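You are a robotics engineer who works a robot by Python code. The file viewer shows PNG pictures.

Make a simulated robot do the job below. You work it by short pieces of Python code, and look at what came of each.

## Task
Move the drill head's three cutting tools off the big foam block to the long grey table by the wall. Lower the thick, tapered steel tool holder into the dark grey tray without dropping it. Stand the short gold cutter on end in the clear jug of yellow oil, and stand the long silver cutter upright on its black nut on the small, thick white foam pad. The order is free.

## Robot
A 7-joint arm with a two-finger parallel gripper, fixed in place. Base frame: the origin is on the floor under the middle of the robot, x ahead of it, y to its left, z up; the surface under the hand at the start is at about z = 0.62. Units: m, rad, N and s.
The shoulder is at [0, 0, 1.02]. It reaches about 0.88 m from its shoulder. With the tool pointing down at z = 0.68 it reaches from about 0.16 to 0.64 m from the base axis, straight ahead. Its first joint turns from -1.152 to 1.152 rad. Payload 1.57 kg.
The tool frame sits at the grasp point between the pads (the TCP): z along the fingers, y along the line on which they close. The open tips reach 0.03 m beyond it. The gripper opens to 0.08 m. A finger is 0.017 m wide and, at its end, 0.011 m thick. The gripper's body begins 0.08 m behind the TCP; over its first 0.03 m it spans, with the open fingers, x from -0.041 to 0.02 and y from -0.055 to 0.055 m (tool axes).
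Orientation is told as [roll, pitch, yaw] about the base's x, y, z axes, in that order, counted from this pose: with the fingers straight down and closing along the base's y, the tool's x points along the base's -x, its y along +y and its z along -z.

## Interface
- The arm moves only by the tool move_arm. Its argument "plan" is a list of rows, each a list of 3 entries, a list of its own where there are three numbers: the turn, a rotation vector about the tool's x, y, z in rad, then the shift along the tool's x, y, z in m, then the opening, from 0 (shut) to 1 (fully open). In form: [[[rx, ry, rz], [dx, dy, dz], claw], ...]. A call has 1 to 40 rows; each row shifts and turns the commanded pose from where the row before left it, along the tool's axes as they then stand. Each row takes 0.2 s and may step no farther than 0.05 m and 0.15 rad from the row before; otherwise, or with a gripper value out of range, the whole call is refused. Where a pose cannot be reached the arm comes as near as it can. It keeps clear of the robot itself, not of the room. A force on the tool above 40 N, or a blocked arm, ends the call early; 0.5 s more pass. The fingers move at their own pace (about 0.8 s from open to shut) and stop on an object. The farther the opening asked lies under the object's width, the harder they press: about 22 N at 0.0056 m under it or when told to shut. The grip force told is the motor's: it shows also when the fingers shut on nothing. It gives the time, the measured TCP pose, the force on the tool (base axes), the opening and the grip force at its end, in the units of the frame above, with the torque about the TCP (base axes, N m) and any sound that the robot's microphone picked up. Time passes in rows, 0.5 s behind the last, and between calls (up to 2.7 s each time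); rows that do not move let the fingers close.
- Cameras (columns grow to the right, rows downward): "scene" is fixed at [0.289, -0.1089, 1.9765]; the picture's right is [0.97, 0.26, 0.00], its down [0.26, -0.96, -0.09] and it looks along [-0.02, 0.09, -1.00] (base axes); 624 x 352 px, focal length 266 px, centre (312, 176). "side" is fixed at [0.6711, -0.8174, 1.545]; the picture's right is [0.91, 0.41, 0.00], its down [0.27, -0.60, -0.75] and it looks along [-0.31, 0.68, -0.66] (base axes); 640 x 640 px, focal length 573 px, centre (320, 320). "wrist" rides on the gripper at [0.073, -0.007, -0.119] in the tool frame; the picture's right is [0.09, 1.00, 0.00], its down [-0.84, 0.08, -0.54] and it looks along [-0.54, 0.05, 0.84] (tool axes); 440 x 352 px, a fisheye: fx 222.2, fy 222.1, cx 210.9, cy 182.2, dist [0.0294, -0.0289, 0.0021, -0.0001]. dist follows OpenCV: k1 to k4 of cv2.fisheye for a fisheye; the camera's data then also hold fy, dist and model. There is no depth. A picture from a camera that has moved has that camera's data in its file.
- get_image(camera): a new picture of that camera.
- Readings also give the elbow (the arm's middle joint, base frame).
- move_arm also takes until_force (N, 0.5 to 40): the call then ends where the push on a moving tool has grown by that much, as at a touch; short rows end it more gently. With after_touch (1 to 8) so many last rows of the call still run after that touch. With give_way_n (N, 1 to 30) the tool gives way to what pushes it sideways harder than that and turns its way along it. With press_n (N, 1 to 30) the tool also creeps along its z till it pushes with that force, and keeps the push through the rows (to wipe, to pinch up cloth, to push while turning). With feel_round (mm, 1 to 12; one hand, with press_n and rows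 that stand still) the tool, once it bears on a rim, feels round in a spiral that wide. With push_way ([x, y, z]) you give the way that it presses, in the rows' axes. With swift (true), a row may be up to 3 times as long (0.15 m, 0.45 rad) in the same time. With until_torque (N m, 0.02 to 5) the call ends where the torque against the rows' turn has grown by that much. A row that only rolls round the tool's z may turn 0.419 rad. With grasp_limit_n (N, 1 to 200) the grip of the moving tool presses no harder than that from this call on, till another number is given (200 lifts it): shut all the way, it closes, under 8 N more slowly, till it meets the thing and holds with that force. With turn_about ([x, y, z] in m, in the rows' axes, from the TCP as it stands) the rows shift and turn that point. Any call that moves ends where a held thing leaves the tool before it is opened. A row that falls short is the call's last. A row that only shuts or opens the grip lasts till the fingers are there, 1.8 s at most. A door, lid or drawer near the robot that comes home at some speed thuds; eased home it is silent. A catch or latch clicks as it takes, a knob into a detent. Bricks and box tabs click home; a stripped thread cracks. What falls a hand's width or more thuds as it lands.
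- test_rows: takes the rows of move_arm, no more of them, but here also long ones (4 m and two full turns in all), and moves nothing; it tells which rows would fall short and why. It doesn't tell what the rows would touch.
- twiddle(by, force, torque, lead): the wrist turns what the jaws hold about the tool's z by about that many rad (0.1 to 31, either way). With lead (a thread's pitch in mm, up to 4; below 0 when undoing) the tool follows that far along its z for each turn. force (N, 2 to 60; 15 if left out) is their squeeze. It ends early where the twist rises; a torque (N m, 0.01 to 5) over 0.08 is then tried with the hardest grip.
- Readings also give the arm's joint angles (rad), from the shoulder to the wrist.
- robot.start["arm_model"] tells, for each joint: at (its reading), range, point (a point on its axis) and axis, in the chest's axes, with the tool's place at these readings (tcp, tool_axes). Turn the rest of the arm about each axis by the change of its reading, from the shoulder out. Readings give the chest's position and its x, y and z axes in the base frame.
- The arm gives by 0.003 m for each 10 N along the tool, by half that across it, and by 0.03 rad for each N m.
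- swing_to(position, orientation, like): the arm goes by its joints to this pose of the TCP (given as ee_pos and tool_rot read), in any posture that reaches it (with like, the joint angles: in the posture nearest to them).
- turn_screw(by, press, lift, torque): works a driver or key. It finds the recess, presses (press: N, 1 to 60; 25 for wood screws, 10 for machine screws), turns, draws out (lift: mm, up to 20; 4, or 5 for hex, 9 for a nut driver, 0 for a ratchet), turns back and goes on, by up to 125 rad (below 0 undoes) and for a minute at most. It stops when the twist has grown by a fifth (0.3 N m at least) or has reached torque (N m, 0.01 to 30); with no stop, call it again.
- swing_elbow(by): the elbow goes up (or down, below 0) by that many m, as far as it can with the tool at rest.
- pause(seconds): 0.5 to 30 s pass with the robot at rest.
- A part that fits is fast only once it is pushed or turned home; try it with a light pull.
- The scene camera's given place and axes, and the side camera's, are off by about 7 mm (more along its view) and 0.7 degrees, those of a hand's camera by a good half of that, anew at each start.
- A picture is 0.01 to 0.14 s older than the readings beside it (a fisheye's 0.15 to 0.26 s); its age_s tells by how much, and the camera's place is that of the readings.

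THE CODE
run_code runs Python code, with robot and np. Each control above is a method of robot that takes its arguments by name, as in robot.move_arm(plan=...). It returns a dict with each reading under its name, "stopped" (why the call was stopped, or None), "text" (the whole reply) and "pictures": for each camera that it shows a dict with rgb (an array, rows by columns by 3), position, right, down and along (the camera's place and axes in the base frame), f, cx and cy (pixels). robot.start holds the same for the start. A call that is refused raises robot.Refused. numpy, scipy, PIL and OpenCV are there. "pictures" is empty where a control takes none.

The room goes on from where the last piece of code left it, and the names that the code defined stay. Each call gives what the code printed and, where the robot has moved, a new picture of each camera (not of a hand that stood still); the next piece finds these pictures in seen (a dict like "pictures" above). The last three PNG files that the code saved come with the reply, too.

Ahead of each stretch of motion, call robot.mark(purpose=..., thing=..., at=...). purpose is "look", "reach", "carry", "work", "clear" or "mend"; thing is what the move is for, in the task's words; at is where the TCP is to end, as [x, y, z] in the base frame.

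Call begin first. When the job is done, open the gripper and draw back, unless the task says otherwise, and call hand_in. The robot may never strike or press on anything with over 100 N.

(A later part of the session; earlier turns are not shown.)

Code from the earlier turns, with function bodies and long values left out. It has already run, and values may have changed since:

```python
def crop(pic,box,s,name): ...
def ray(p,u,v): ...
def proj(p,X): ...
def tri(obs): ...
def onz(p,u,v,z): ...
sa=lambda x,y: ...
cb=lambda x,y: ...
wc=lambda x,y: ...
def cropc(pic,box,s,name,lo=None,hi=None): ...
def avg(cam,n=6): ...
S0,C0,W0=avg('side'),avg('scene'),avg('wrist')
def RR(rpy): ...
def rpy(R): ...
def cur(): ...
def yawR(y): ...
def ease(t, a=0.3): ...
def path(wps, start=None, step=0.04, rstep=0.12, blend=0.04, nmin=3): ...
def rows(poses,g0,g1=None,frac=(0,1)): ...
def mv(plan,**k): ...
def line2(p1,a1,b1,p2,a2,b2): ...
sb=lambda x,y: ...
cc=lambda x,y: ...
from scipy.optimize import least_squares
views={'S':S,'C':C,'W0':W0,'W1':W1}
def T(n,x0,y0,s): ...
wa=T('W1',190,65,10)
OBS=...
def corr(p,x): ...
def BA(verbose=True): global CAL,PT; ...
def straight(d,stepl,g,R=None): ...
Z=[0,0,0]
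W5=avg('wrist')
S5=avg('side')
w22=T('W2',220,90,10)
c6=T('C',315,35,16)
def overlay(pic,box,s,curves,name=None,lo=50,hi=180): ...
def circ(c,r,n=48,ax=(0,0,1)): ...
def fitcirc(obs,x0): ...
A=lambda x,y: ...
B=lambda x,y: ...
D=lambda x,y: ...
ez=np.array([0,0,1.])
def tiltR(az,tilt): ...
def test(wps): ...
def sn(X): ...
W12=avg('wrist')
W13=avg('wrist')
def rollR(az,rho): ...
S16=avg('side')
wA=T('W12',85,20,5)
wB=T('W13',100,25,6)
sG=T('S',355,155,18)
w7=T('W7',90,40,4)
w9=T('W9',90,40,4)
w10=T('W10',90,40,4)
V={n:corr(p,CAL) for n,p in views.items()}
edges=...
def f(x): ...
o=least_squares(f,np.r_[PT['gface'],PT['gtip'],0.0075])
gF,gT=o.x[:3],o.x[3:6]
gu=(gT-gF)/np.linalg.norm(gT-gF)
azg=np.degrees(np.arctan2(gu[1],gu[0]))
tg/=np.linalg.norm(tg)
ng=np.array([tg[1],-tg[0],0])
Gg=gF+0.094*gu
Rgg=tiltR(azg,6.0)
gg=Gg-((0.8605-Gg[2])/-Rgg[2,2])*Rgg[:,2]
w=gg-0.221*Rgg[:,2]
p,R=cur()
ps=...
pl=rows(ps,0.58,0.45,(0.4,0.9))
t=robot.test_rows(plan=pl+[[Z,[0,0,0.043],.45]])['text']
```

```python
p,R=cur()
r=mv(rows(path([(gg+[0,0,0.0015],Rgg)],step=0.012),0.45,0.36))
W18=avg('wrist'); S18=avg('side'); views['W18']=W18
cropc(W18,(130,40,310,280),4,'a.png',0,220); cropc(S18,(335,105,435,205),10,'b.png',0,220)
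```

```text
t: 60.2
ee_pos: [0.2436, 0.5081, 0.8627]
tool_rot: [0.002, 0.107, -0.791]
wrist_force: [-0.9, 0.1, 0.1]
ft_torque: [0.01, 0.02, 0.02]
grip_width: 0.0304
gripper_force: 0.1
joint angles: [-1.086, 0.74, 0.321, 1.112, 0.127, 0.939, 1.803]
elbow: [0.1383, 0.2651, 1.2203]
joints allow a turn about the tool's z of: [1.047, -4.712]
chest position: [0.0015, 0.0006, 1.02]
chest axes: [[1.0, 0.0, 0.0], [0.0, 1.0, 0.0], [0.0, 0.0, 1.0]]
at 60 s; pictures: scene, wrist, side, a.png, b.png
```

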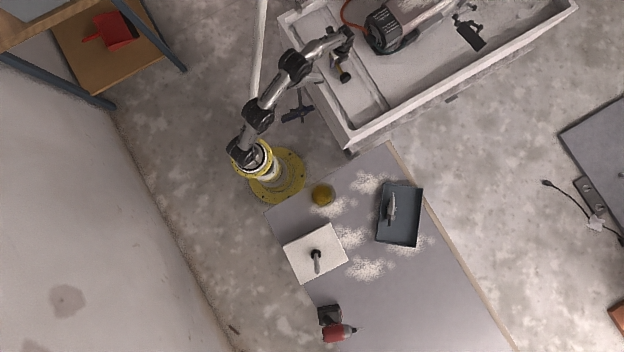

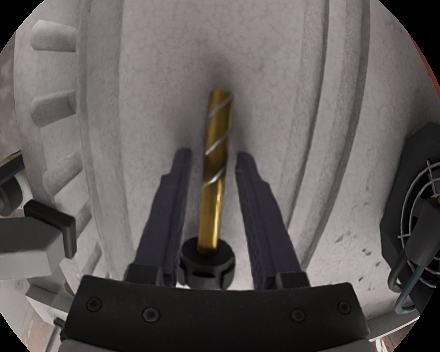

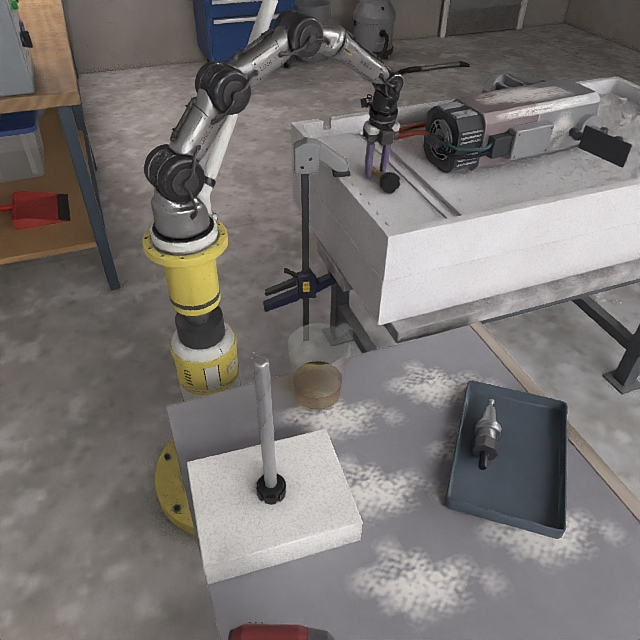

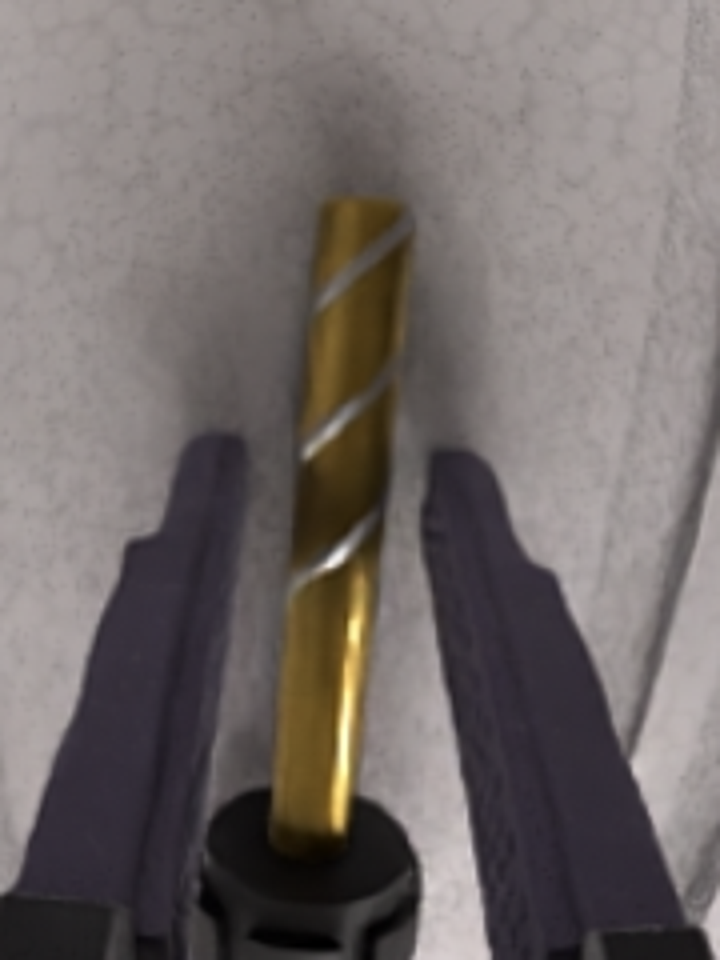

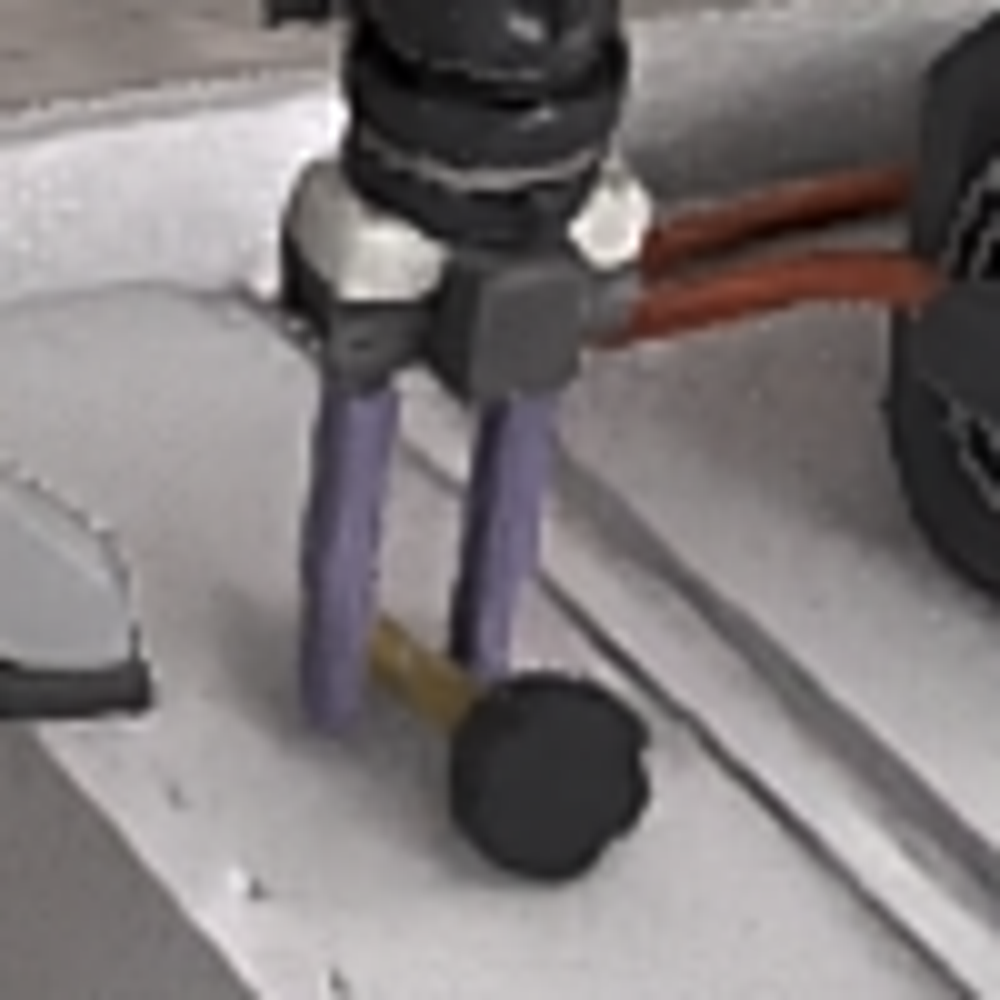

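```python
p,R=cur()
r=mv([[Z,(R.T@(np.array([0,0,-0.002])+0.0005*ng)).tolist(),0.33],[Z,Z,0.0]],grasp_limit_n=9)
p,R=cur(); gold_grasp=(p,R); dG=(p[2]-0.8422)/-R[2,2]; G0=p+dG*R[:,2]
Pv=gF+0.0035*tg; Pv=Pv+ng*((G0-Pv)@ng); Pv[2]=0.829
axg=np.cross(tg,ez)   # positive turn lifts the tip
def Garc(phi,L=0.094,rr=0.0235):
    a=np.radians(phi); u=np.cos(a)*tg+np.sin(a)*ez; w=-np.sin(a)*tg+np.cos(a)*ez
    return Pv+L*u+rr*w
print(G0,Garc(-8),Garc(0),dG)
if 0.011<r['grip_width']<0.019:
    ph=-6+ease(np.arange(11)/10)*(35+6)
    off=G0-Garc(-6)
    ps=[(Garc(a)+off*(1-i/10)-dG*R[:,2],R) for i,a in enumerate(ph)]
    robot.mark(purpose='work',thing='short gold cutter',at=(Garc(90)-dG*R[:,2]).tolist())
    r=mv(rows(ps,0))
    W19=avg('wrist'); S19=avg('side'); C19=avg('scene')
    cropc(W19,(130,20,310,280),4,'a.png',0,220); cropc(S19,(345,105,445,205),10,'b.png',0,220)
```

```text
t: 61.5
ee_pos: [0.2438, 0.5081, 0.8597]
tool_rot: [0.002, 0.11, -0.792]
wrist_force: [-0.4, -0.4, 0.2]
ft_torque: [0.0, 0.01, -0.06]
grip_width: 0.0158
gripper_force: 8.7
joint angles: [-1.084, 0.744, 0.321, 1.108, 0.127, 0.937, 1.803]
elbow: [0.1386, 0.2685, 1.2219]
joints allow a turn about the tool's z of: [1.047, -4.712]
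chest position: [0.0015, 0.0006, 1.02]
chest axes: [[1.0, 0.0, 0.0], [0.0, 1.0, 0.0], [0.0, 0.0, 1.0]]
[0.2425 0.5095 0.8422] [0.2372 0.5148 0.8392] [0.2388 0.5132 0.8525] 0.017606446638874403
t: 63.8
ee_pos: [0.2616, 0.4904, 0.9203]
tool_rot: [0.0, 0.106, -0.792]
wrist_force: [0.8, 0.0, -1.4]
ft_torque: [0.04, 0.04, -0.01]
grip_width: 0.0157
gripper_force: 8.3
joint angles: [-1.042, 0.663, 0.279, 1.122, 0.117, 1.056, 1.777]
elbow: [0.1409, 0.2421, 1.2497]
joints allow a turn about the tool's z of: [1.222, -4.712]
chest position: [0.0015, 0.0006, 1.02]
chest axes: [[1.0, 0.0, 0.0], [0.0, 1.0, 0.0], [0.0, 0.0, 1.0]]
at 64 s; pictures: scene, wrist, side, a.png, b.png
```

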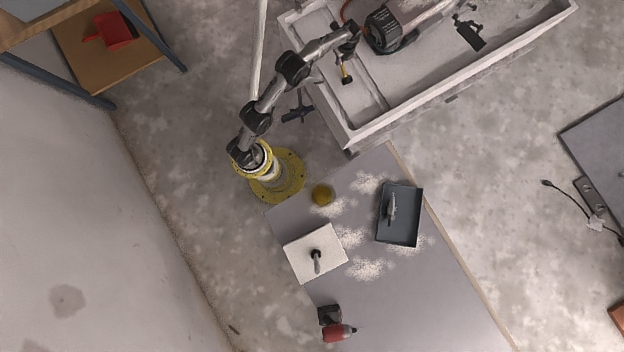

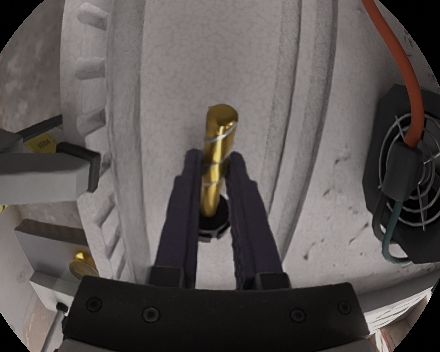

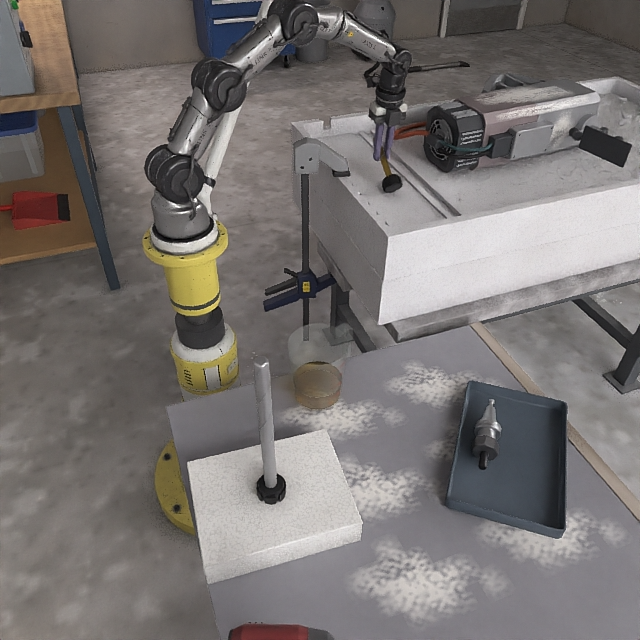

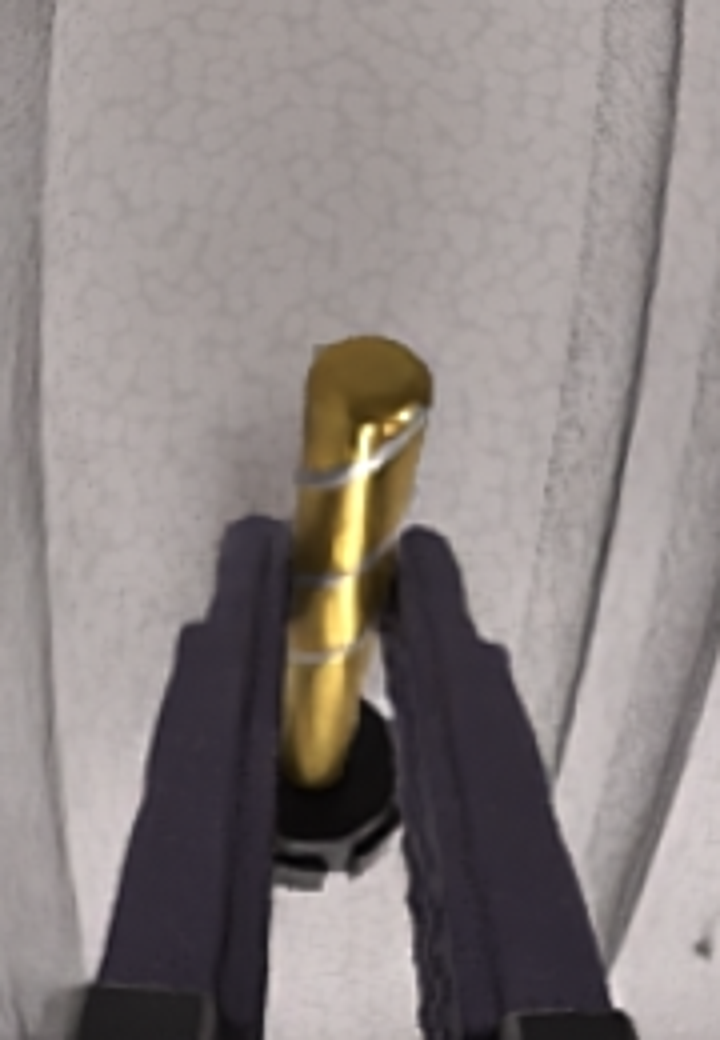

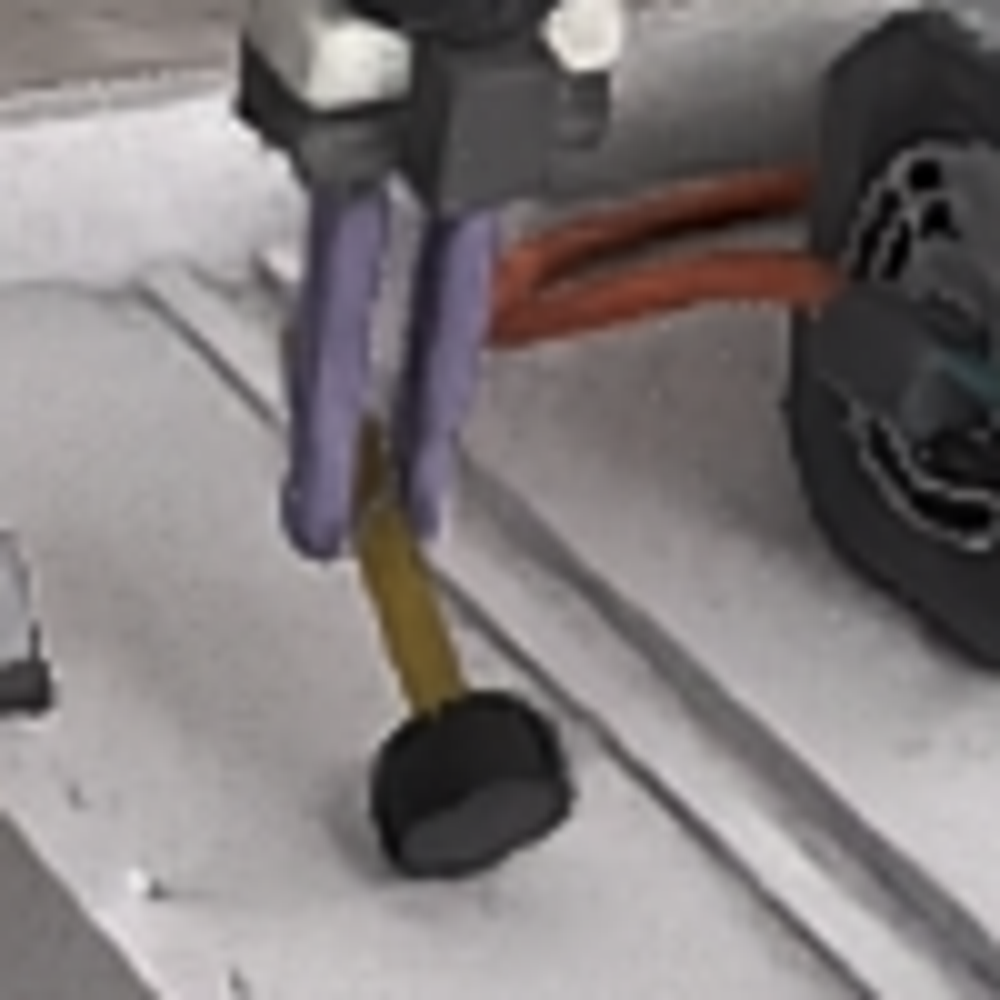

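```python
def fitgold(obs,x0,widths=()):
    # obs: (pic,u,v,s along the axis from the nut face,sigma px); pose in tool frame
    p,R=cur()
    def line(x):
        a,b=x[3],x[4]; u=np.array([np.sin(a)*np.cos(b),np.sin(b),-np.cos(a)*np.cos(b)]); return p+R@x[:3],R@u
    def f(x):
        A,u=line(x); res=[]
        for pic,uu,vv,s,sg in obs: res+=list((proj(corr(pic,CAL),A+s*u)-[uu,vv])/sg)
        for pic,uu,vv,rad in widths:
            o,d=ray(corr(pic,CAL),uu,vv); c=np.cross(d,u); res.append((abs((A-o)@c)/np.linalg.norm(c)-rad)/0.0005)
        return res
    o=least_squares(f,x0); A,u=line(o.x)
    print('face',A,'dir',u,'elev',np.degrees(np.arcsin(u[2])),'tool',o.x[:3],np.degrees(o.x[3:]),'res',np.round(o.fun,1))
    ut=R.T@u
    for z in(0.03,0.02,0.01,0.0,-0.01):
        s=(z-o.x[2])/ut[2]; print(' z',z,'s',round(s,4),'xy',(o.x[:3]+s*ut)[:2])
    return A,u
def PX(pic,x0,y0,s): return lambda x,y:(pic,x0+x/s-.5,y0+y/s-.5)
w=PX(W19,130,20,4); s_=PX(S19,345,105,10)
A,u=fitgold([(*w(369,378),0.1457,.7),(*w(320,768),0.026,1.2),(*s_(481,826),0,.5),(*s_(446,742),0.026,1.2)],[-0.07,0,0.08,0.8,0])
cropc(C19,(315,35,375,95),16,'b.png',0,220)
```

```text
face [0.3166 0.4336 0.8509] dir [-0.5922  0.6023  0.5353] elev 32.36522557919285 tool [-0.0859 -0.0008  0.0607] [63.7081  0.0889] res [ 0.1  0.1 -1.9 -1.1  1.6 -0.2  0.8 -0.7]
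 z 0.03 s 0.0692 xy [-0.0239 -0.0007]
 z 0.02 s 0.0918 xy [-0.0036 -0.0006]
 z 0.01 s 0.1144 xy [ 0.0166 -0.0006]
 z 0.0 s 0.1369 xy [ 0.0368 -0.0006]
 z -0.01 s 0.1595 xy [ 0.0571 -0.0005]
at 64 s; pictures: b.png
```

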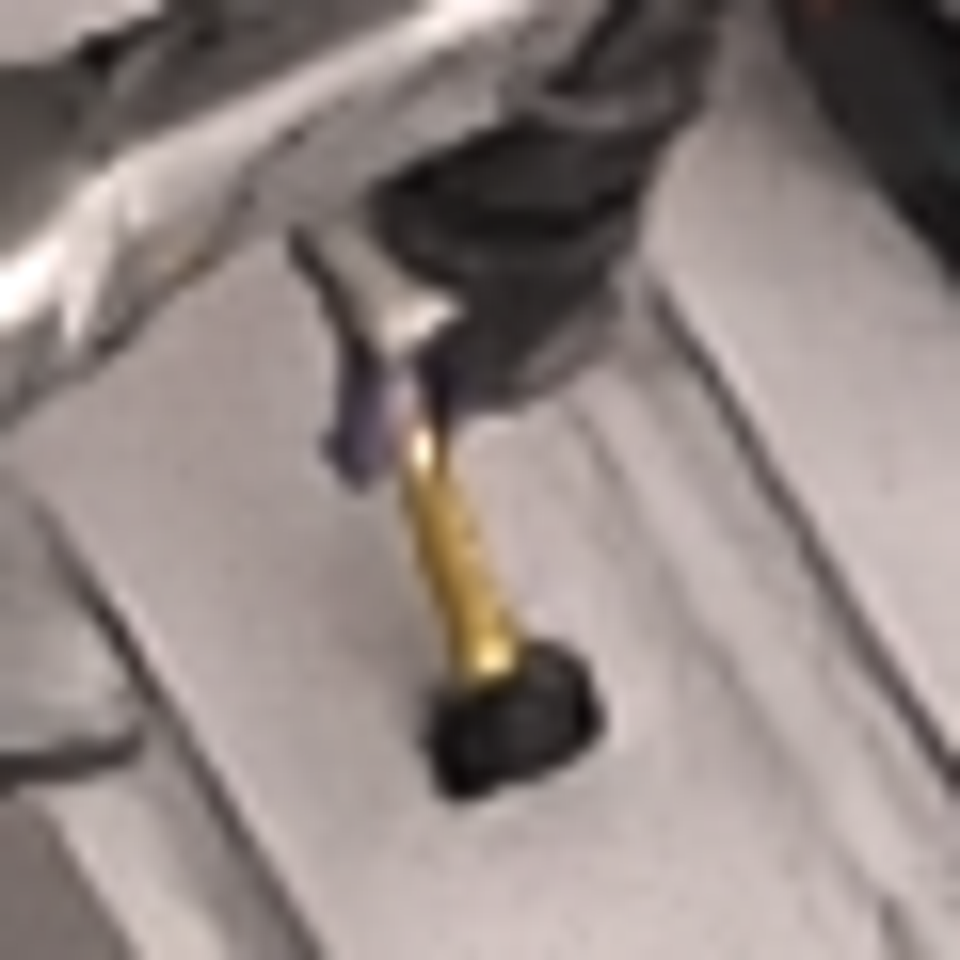

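```python
p,R=cur(); dG=0.0182; G0=p+dG*R[:,2]
Pv=np.array([0.3075,0.4428,0.829]); Pv=Pv+ng*((G0-Pv)@ng)
n=12; e=ease(np.arange(n+1)/n); ph=33+e*(89-33); off=G0-Garc(33,0.096,0.024); print(off)
ps=[]
for a,ee in zip(ph,e):
    Q=tiltR(azg,6+13*ee**2); ps.append((Garc(a,0.096,0.024)+off*(1-ee)-dG*Q[:,2],Q))
ps[0]=(p,R)
robot.mark(purpose='work',thing='short gold cutter',at=ps[-1][0].tolist())
r=mv(rows(ps,0),grasp_limit_n=6.5)
W20=avg('wrist'); S20=avg('side'); C20=avg('scene')
cropc(W20,(130,40,310,300),4,'a.png',0,220); cropc(S20,(355,105,455,205),10,'b.png',0,220); cropc(C20,(325,45,385,105),16,'c.png',0,220)
```

```text
[-0.0004  0.0004  0.0008]
t: 66.6
ee_pos: [0.3286, 0.424, 0.943]
tool_rot: [0.0, 0.327, -0.79]
wrist_force: [1.3, 0.0, 2.7]
ft_torque: [-0.02, 0.06, 0.0]
grip_width: 0.0156
gripper_force: 6.6
joint angles: [-0.78, 0.583, 0.305, 1.189, 0.368, 1.094, 1.395]
elbow: [0.1903, 0.1847, 1.2689]
joints allow a turn about the tool's z of: [1.571, -4.363]
chest position: [0.0015, 0.0006, 1.02]
chest axes: [[1.0, 0.0, 0.0], [0.0, 1.0, 0.0], [0.0, 0.0, 1.0]]
at 67 s; pictures: scene, wrist, side, a.png, b.png, c.png
```

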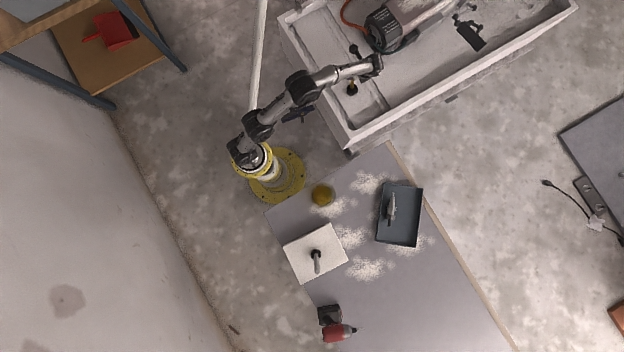

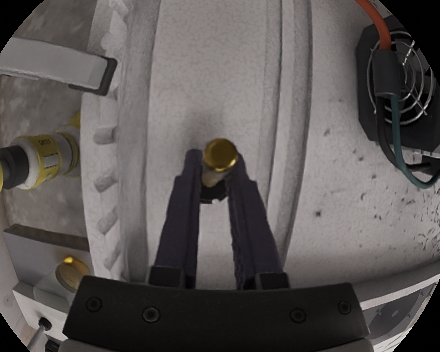

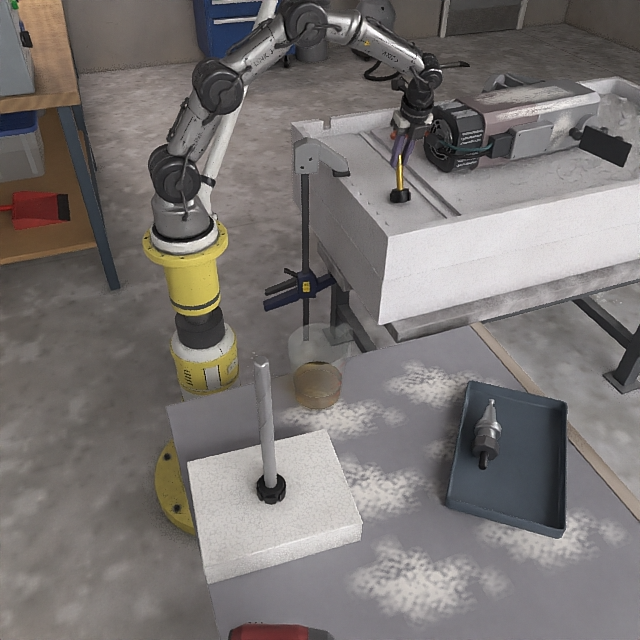

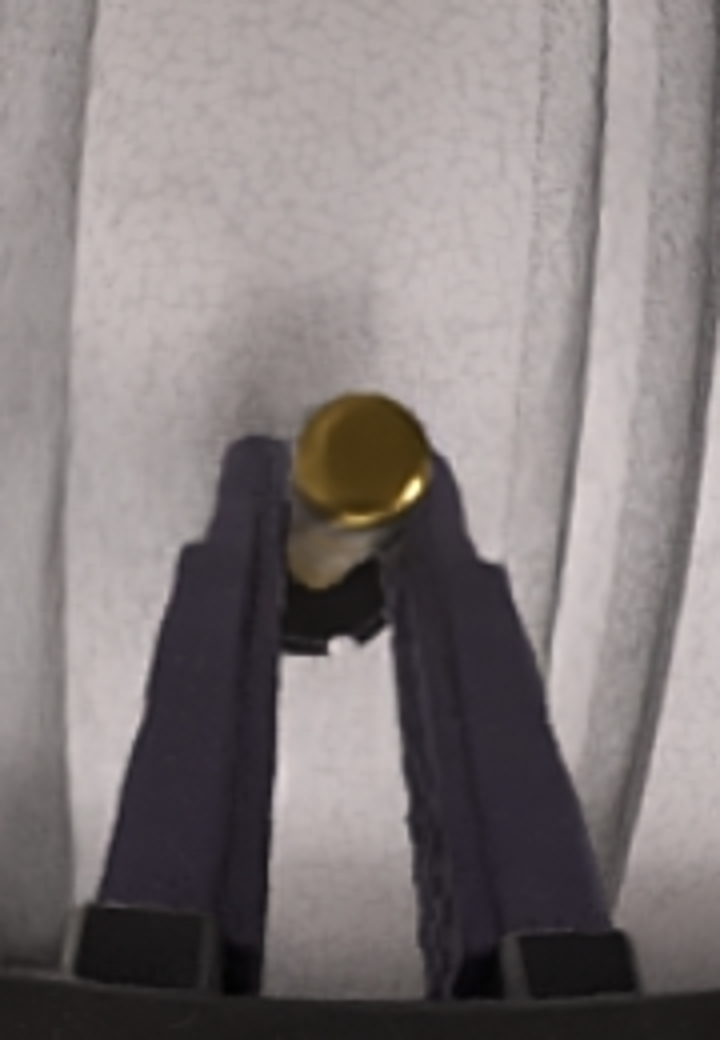

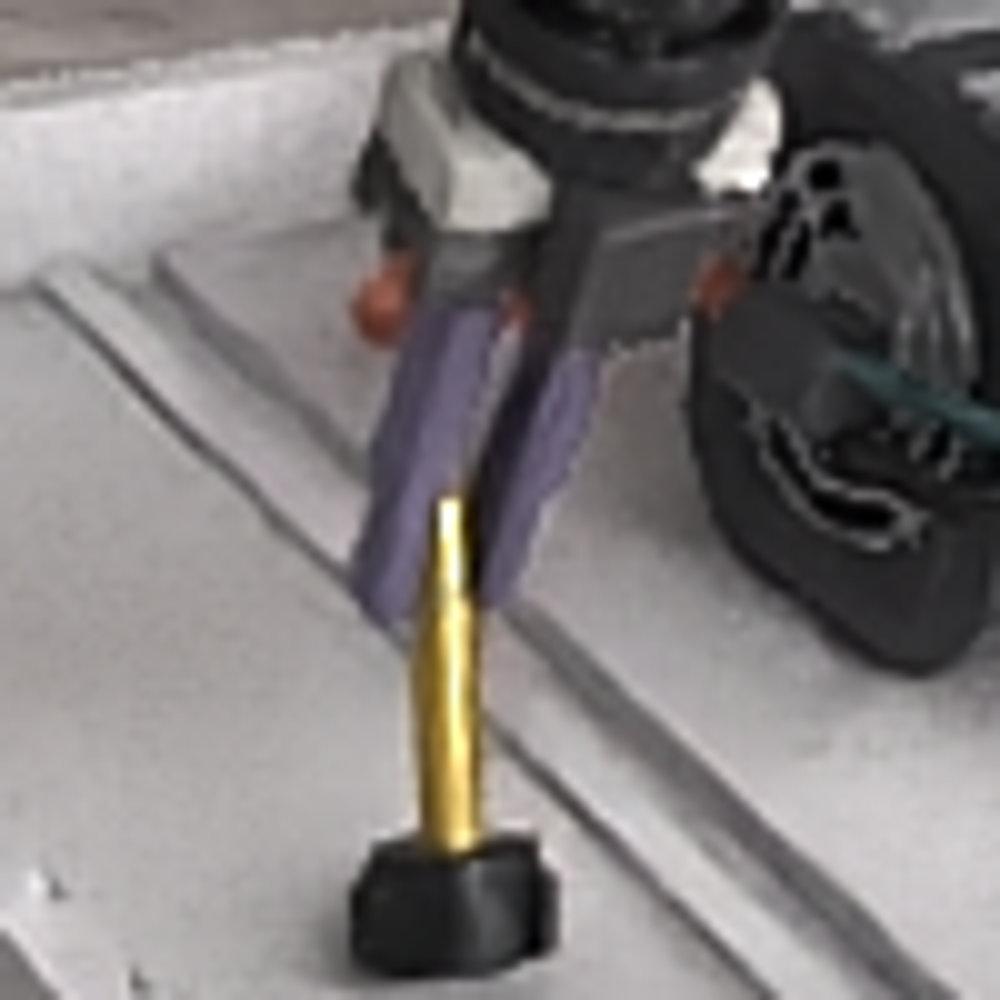

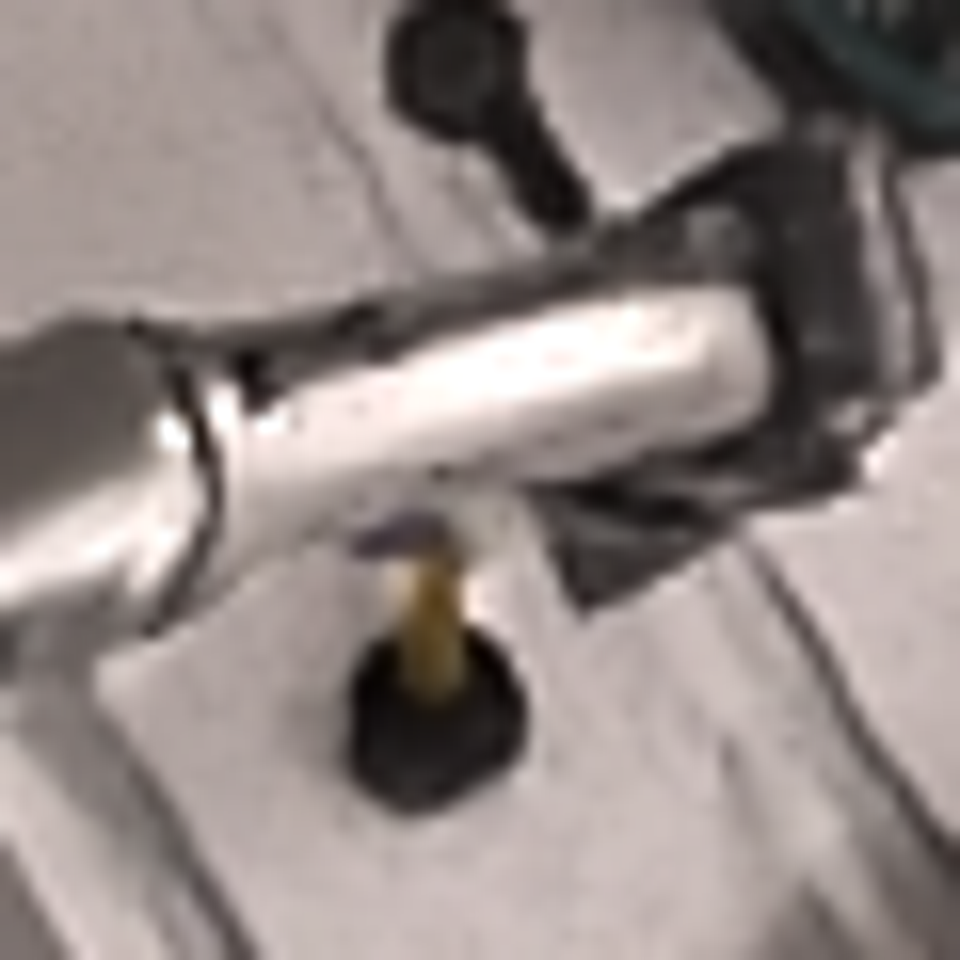

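```python
w=PX(W20,130,40,4); s_=PX(S20,355,105,10); c_=PX(C20,325,45,16)
A,u=fitgold([(*w(364,460),0.1447,.5),(*s_(453,905),0.013,.5),(*c_(437,715),0.013,.7)],[-0.05,0,0.1,0.5,0],widths=[(*w(296,458),.0079),(*w(432,462),.0079),(*s_(412,700),.0079),(*s_(480,700),.0079)])
```

```text
face [0.3327 0.444  0.8111] dir [-0.1047 -0.0396  0.9937] elev 83.57443179013191 tool [-0.0317  0.0169  0.1285] [21.3587 -5.8679] res [ 1.6  2.7 -1.2  2.3 -1.6 -8.2 -3.5 -0.2 -0.   1.4]
 z 0.03 s 0.1064 xy [0.0069 0.0061]
 z 0.02 s 0.1172 xy [0.0108 0.005 ]
 z 0.01 s 0.128 xy [0.0147 0.0039]
 z 0.0 s 0.1388 xy [0.0186 0.0028]
 z -0.01 s 0.1495 xy [0.0225 0.0017]
at 67 s; pictures: none, as the robot has not moved
```

```python
A,u=fitgold([(*w(364,460),0.1447,.5),(*s_(453,905),0.013,.5),(*c_(437,715),0.013,.7)],[-0.05,0,0.1,0.5,0],widths=[(*s_(412,700),.0079),(*s_(480,700),.0079)])
Wc=corr(W20,CAL)
cs=[circ(A,0.025,40,u),circ(A+0.026*u,0.023,40,u),circ(A+0.1447*u,0.0079,30,u)]
overlay(Wc,(170,110,260,220),8,cs,'a.png',0,220); overlay(corr(S20,CAL),(375,135,425,210),12,cs,'b.png',0,220)
```

```text
face [0.3444 0.4045 0.8356] dir [-0.2091  0.2379  0.9485] elev 71.5330909325795 tool [-0.0582 -0.0025  0.0937] [37.1719  1.084 ] res [-0.  -0.  -0.3 -0.  -0.1  0.   0.5  0.3]
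 z 0.03 s 0.08 xy [-0.0099 -0.001 ]
 z 0.02 s 0.0925 xy [-0.0023 -0.0008]
 z 0.01 s 0.1051 xy [ 0.0053 -0.0005]
 z 0.0 s 0.1176 xy [ 0.0129 -0.0003]
 z -0.01 s 0.1302 xy [ 0.0204 -0.    ]
at 67 s; pictures: a.png, b.png
```

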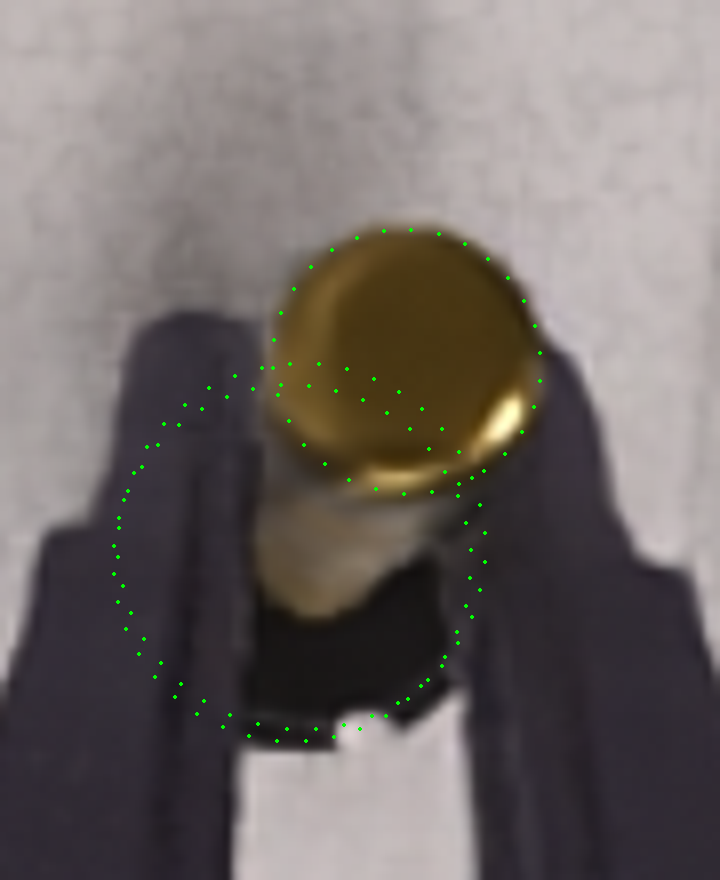

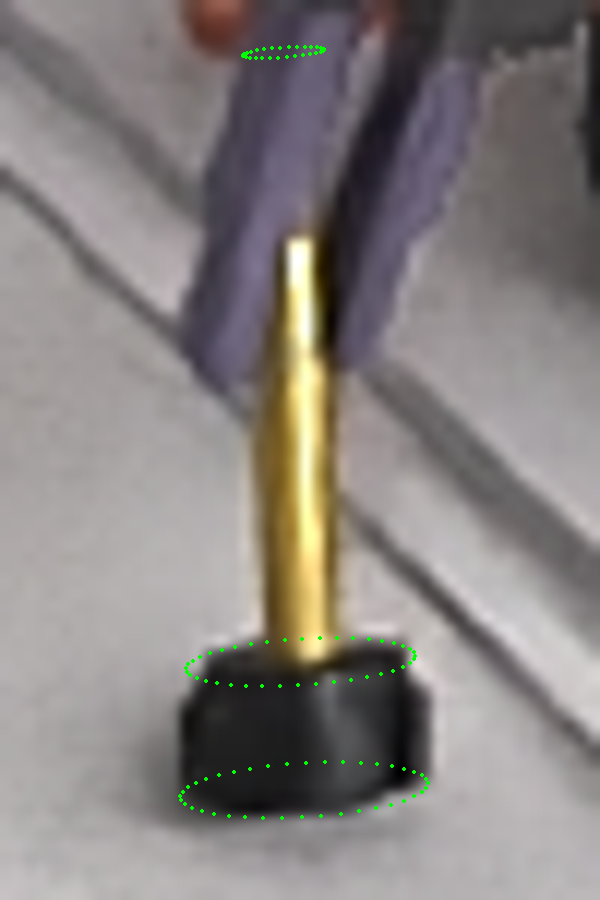

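```python
p,R=cur(); dG=0.017; G0=p+dG*R[:,2]
Pv=np.zeros(3); Pv=G0-Garc(71.5,0.0963,0.024); print(Pv)
n=6; e=ease(np.arange(n+1)/n); ps=[]
for ee in e:
    Q=tiltR(azg,18.7-2.7*ee); ps.append((Garc(71.5+18.5*ee,0.0963,0.024)-0.0005*ee*ez-dG*Q[:,2],Q))
ps[0]=(p,R)
robot.mark(purpose='work',thing='short gold cutter',at=ps[-1][0].tolist())
r=mv(rows(ps,0))
W21=avg('wrist'); S21=avg('side'); C21=avg('scene')
cropc(W21,(170,110,260,220),8,'a.png',0,220); cropc(S21,(365,115,465,215),10,'b.png',0,220); cropc(C21,(325,45,385,105),16,'c.png',0,220)
```

```text
[0.3302 0.4223 0.828 ]
t: 68.0
ee_pos: [0.3489, 0.4018, 0.9401]
tool_rot: [0.0, 0.288, -0.787]
wrist_force: [-0.1, 0.7, 0.1]
ft_torque: [0.06, 0.01, 0.0]
grip_width: 0.0158
gripper_force: 6.5
joint angles: [-0.738, 0.585, 0.305, 1.19, 0.323, 1.098, 1.374]
elbow: [0.195, 0.1788, 1.2683]
joints allow a turn about the tool's z of: [1.571, -4.363]
chest position: [0.0015, 0.0006, 1.02]
chest axes: [[1.0, 0.0, 0.0], [0.0, 1.0, 0.0], [0.0, 0.0, 1.0]]
at 68 s; pictures: scene, wrist, side, a.png, b.png, c.png
```

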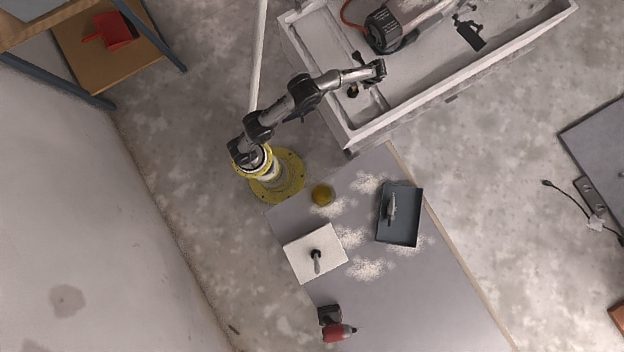

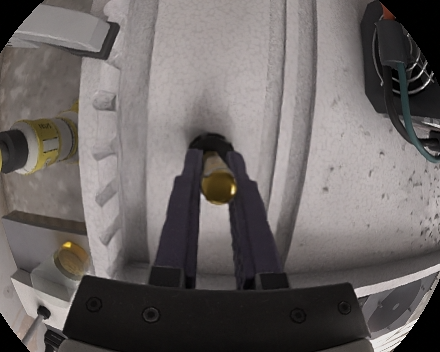

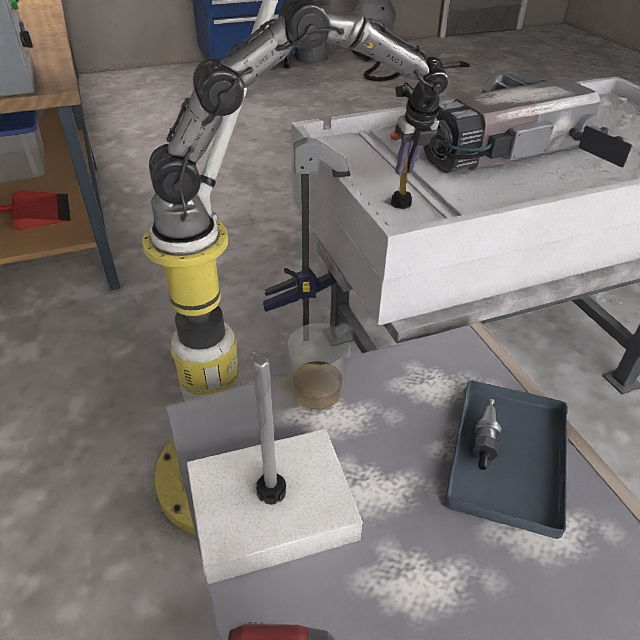

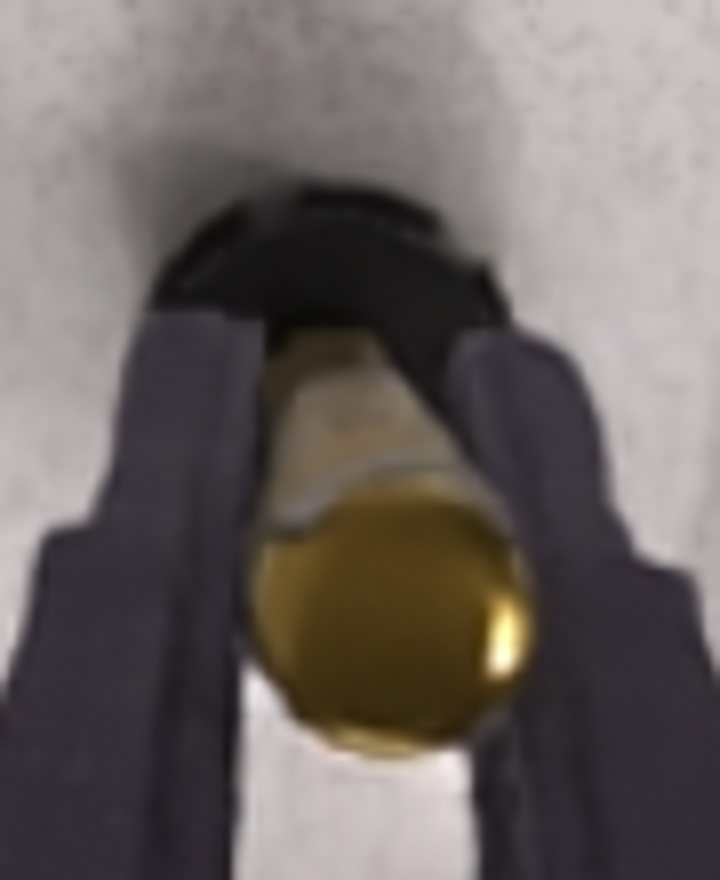

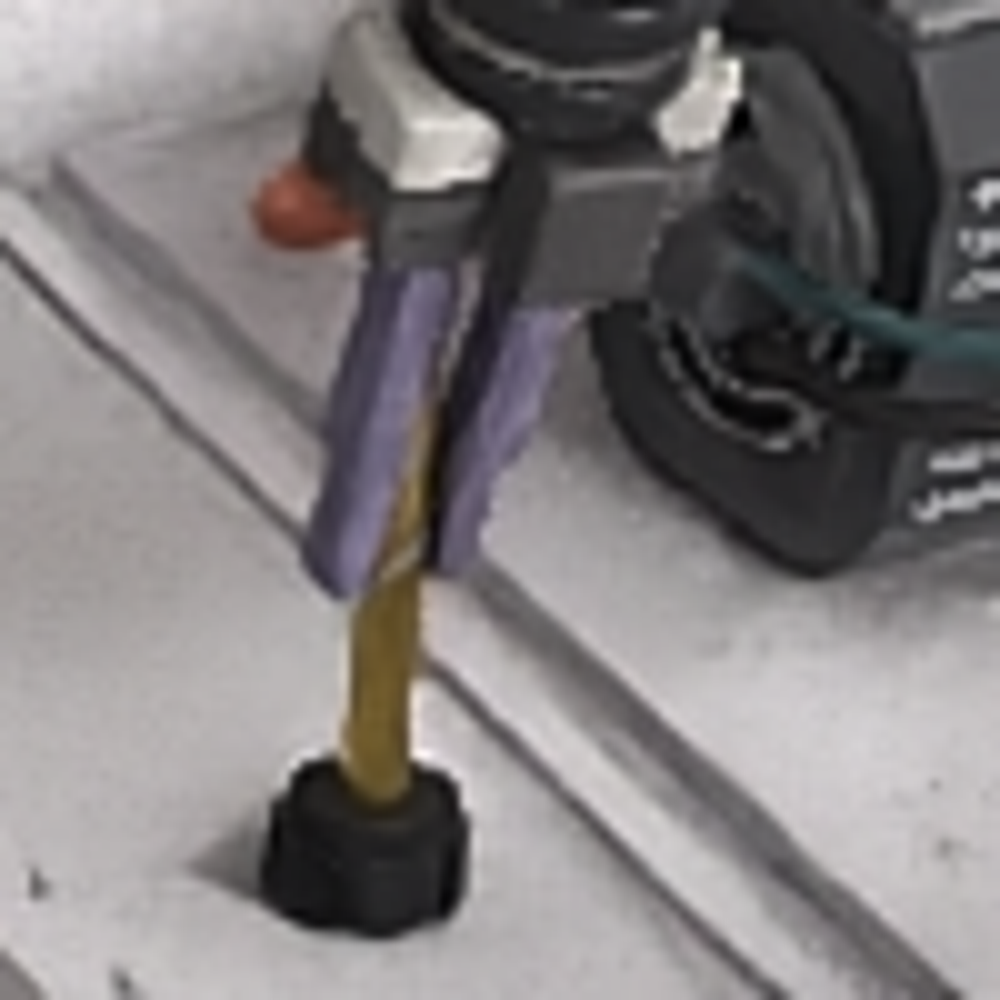

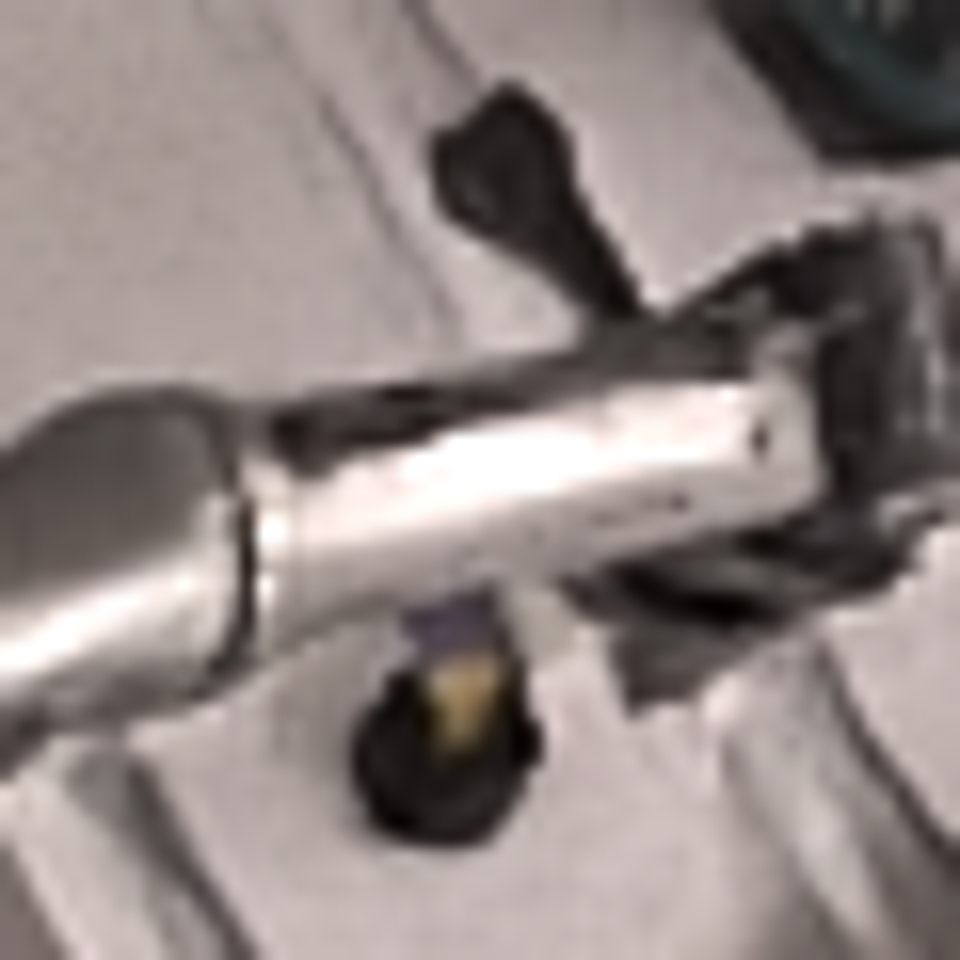

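```python
w=PX(W21,170,110,8); s_=PX(S21,365,115,10); c_=PX(C21,325,45,16)
A,u=fitgold([(*w(388,617),0.1447,.5),(*w(330,372),0.015,.7),(*s_(368,848),0.013,.5),(*c_(445,752),0.013,.7)],[-0.03,0,0.11,0.3,0],widths=[(*s_(350,650),.0079),(*s_(418,650),.0079)])
```

```text
face [0.3488 0.4017 0.8273] dir [-0.0435  0.0414  0.9982] elev 86.5560527041317 tool [-0.032  -0.0002  0.1082] [19.9439 -0.0935] res [ 0.   0.   0.2  0.1 -0.2  0.1  0.5 -0.2  0.1  0.3]
 z 0.03 s 0.0832 xy [-0.0037 -0.0003]
 z 0.02 s 0.0938 xy [-0.     -0.0003]
 z 0.01 s 0.1044 xy [ 0.0036 -0.0004]
 z 0.0 s 0.1151 xy [ 0.0072 -0.0004]
 z -0.01 s 0.1257 xy [ 0.0108 -0.0004]
at 68 s; pictures: none, as the robot has not moved
```

```python
Sc,W0c,W5c=[corr(p_,CAL) for p_ in (S5,W0,W5)]
A_=lambda x,y:(Sc,270+x/9-.5,305+y/9-.5)
rim,e=fitcirc([A_(160,345),A_(200,255),A_(320,183),A_(430,160),A_(530,175),A_(703,400),B(400,157),B(300,185),B(622,370),B(590,510),B(350,652),B(250,635),D(457,830),D(500,960),D(600,1005)],[.33,-.07,.75,.06]); print(rim)
p,R=cur(); faceT=np.array([-0.032,0,0.1075]); Rj=tiltR(180,19.0); Rc=tiltR(azg,19.0)
jb=np.array([rim[0]-0.004,rim[1],0.624]); qj=jb-Rj@faceT; print(qj)
ps=path([(p+[0,0,.11],Rc),((0.38,0.13,1.04),tiltR(165,19)),(qj+[0,0,.265],Rj),(qj+[0,0,.175],Rj)],step=0.034,blend=0.04)
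pl=rows(ps,0); t=robot.test_rows(plan=pl+straight([0,0,-.185],.04,0,Rj))['text']; print(len(pl),t)
if 'every row' in t:
    robot.mark(purpose='carry',thing='short gold cutter',at=qj.tolist())
    r=mv([[Z,Z,0.0]]*2,grasp_limit_n=200)
    if r['gripper_force']>15:
        r=mv(pl)
        W22=avg('wrist'); S22=avg('side'); views['W22']=W22
        cropc(W22,(120,70,310,260),5,'a.png',0,200); cropc(S22,(260,210,390,420),5,'b.png',20,200)
```

```text
[ 0.3388 -0.0737  0.7679  0.0582]
[ 0.3395 -0.0737  0.7361]
29 every row is in reach
t: 68.5
ee_pos: [0.3489, 0.4021, 0.9401]
tool_rot: [-0.003, 0.282, -0.791]
wrist_force: [0.6, 1.6, 0.4]
mean force: [0.17, 0.52, 0.55]
ft_torque: [0.06, 0.03, -0.01]
grip_width: 0.0156
gripper_force: 22.4
joint angles: [-0.74, 0.586, 0.304, 1.187, 0.316, 1.101, 1.381]
elbow: [0.1967, 0.1769, 1.2671]
joints allow a turn about the tool's z of: [1.571, -4.363]
chest position: [0.0015, 0.0006, 1.02]
chest axes: [[1.0, 0.0, 0.0], [0.0, 1.0, 0.0], [0.0, 0.0, 1.0]]
t: 74.6
ee_pos: [0.338, -0.0735, 0.9106]
tool_rot: [-0.001, 0.329, -0.003]
wrist_force: [-0.5, -0.4, -1.7]
ft_torque: [0.04, 0.02, -0.01]
grip_width: 0.0156
gripper_force: 22.2
joint angles: [0.178, 0.255, 0.511, 1.621, -0.065, 1.08, -0.136]
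elbow: [0.1939, -0.0356, 1.3104]
joints allow a turn about the tool's z of: [3.142, -2.793]
chest position: [0.0015, 0.0006, 1.02]
chest axes: [[1.0, 0.0, 0.0], [0.0, 1.0, 0.0], [0.0, 0.0, 1.0]]
at 75 s; pictures: scene, wrist, side, a.png, b.png
```

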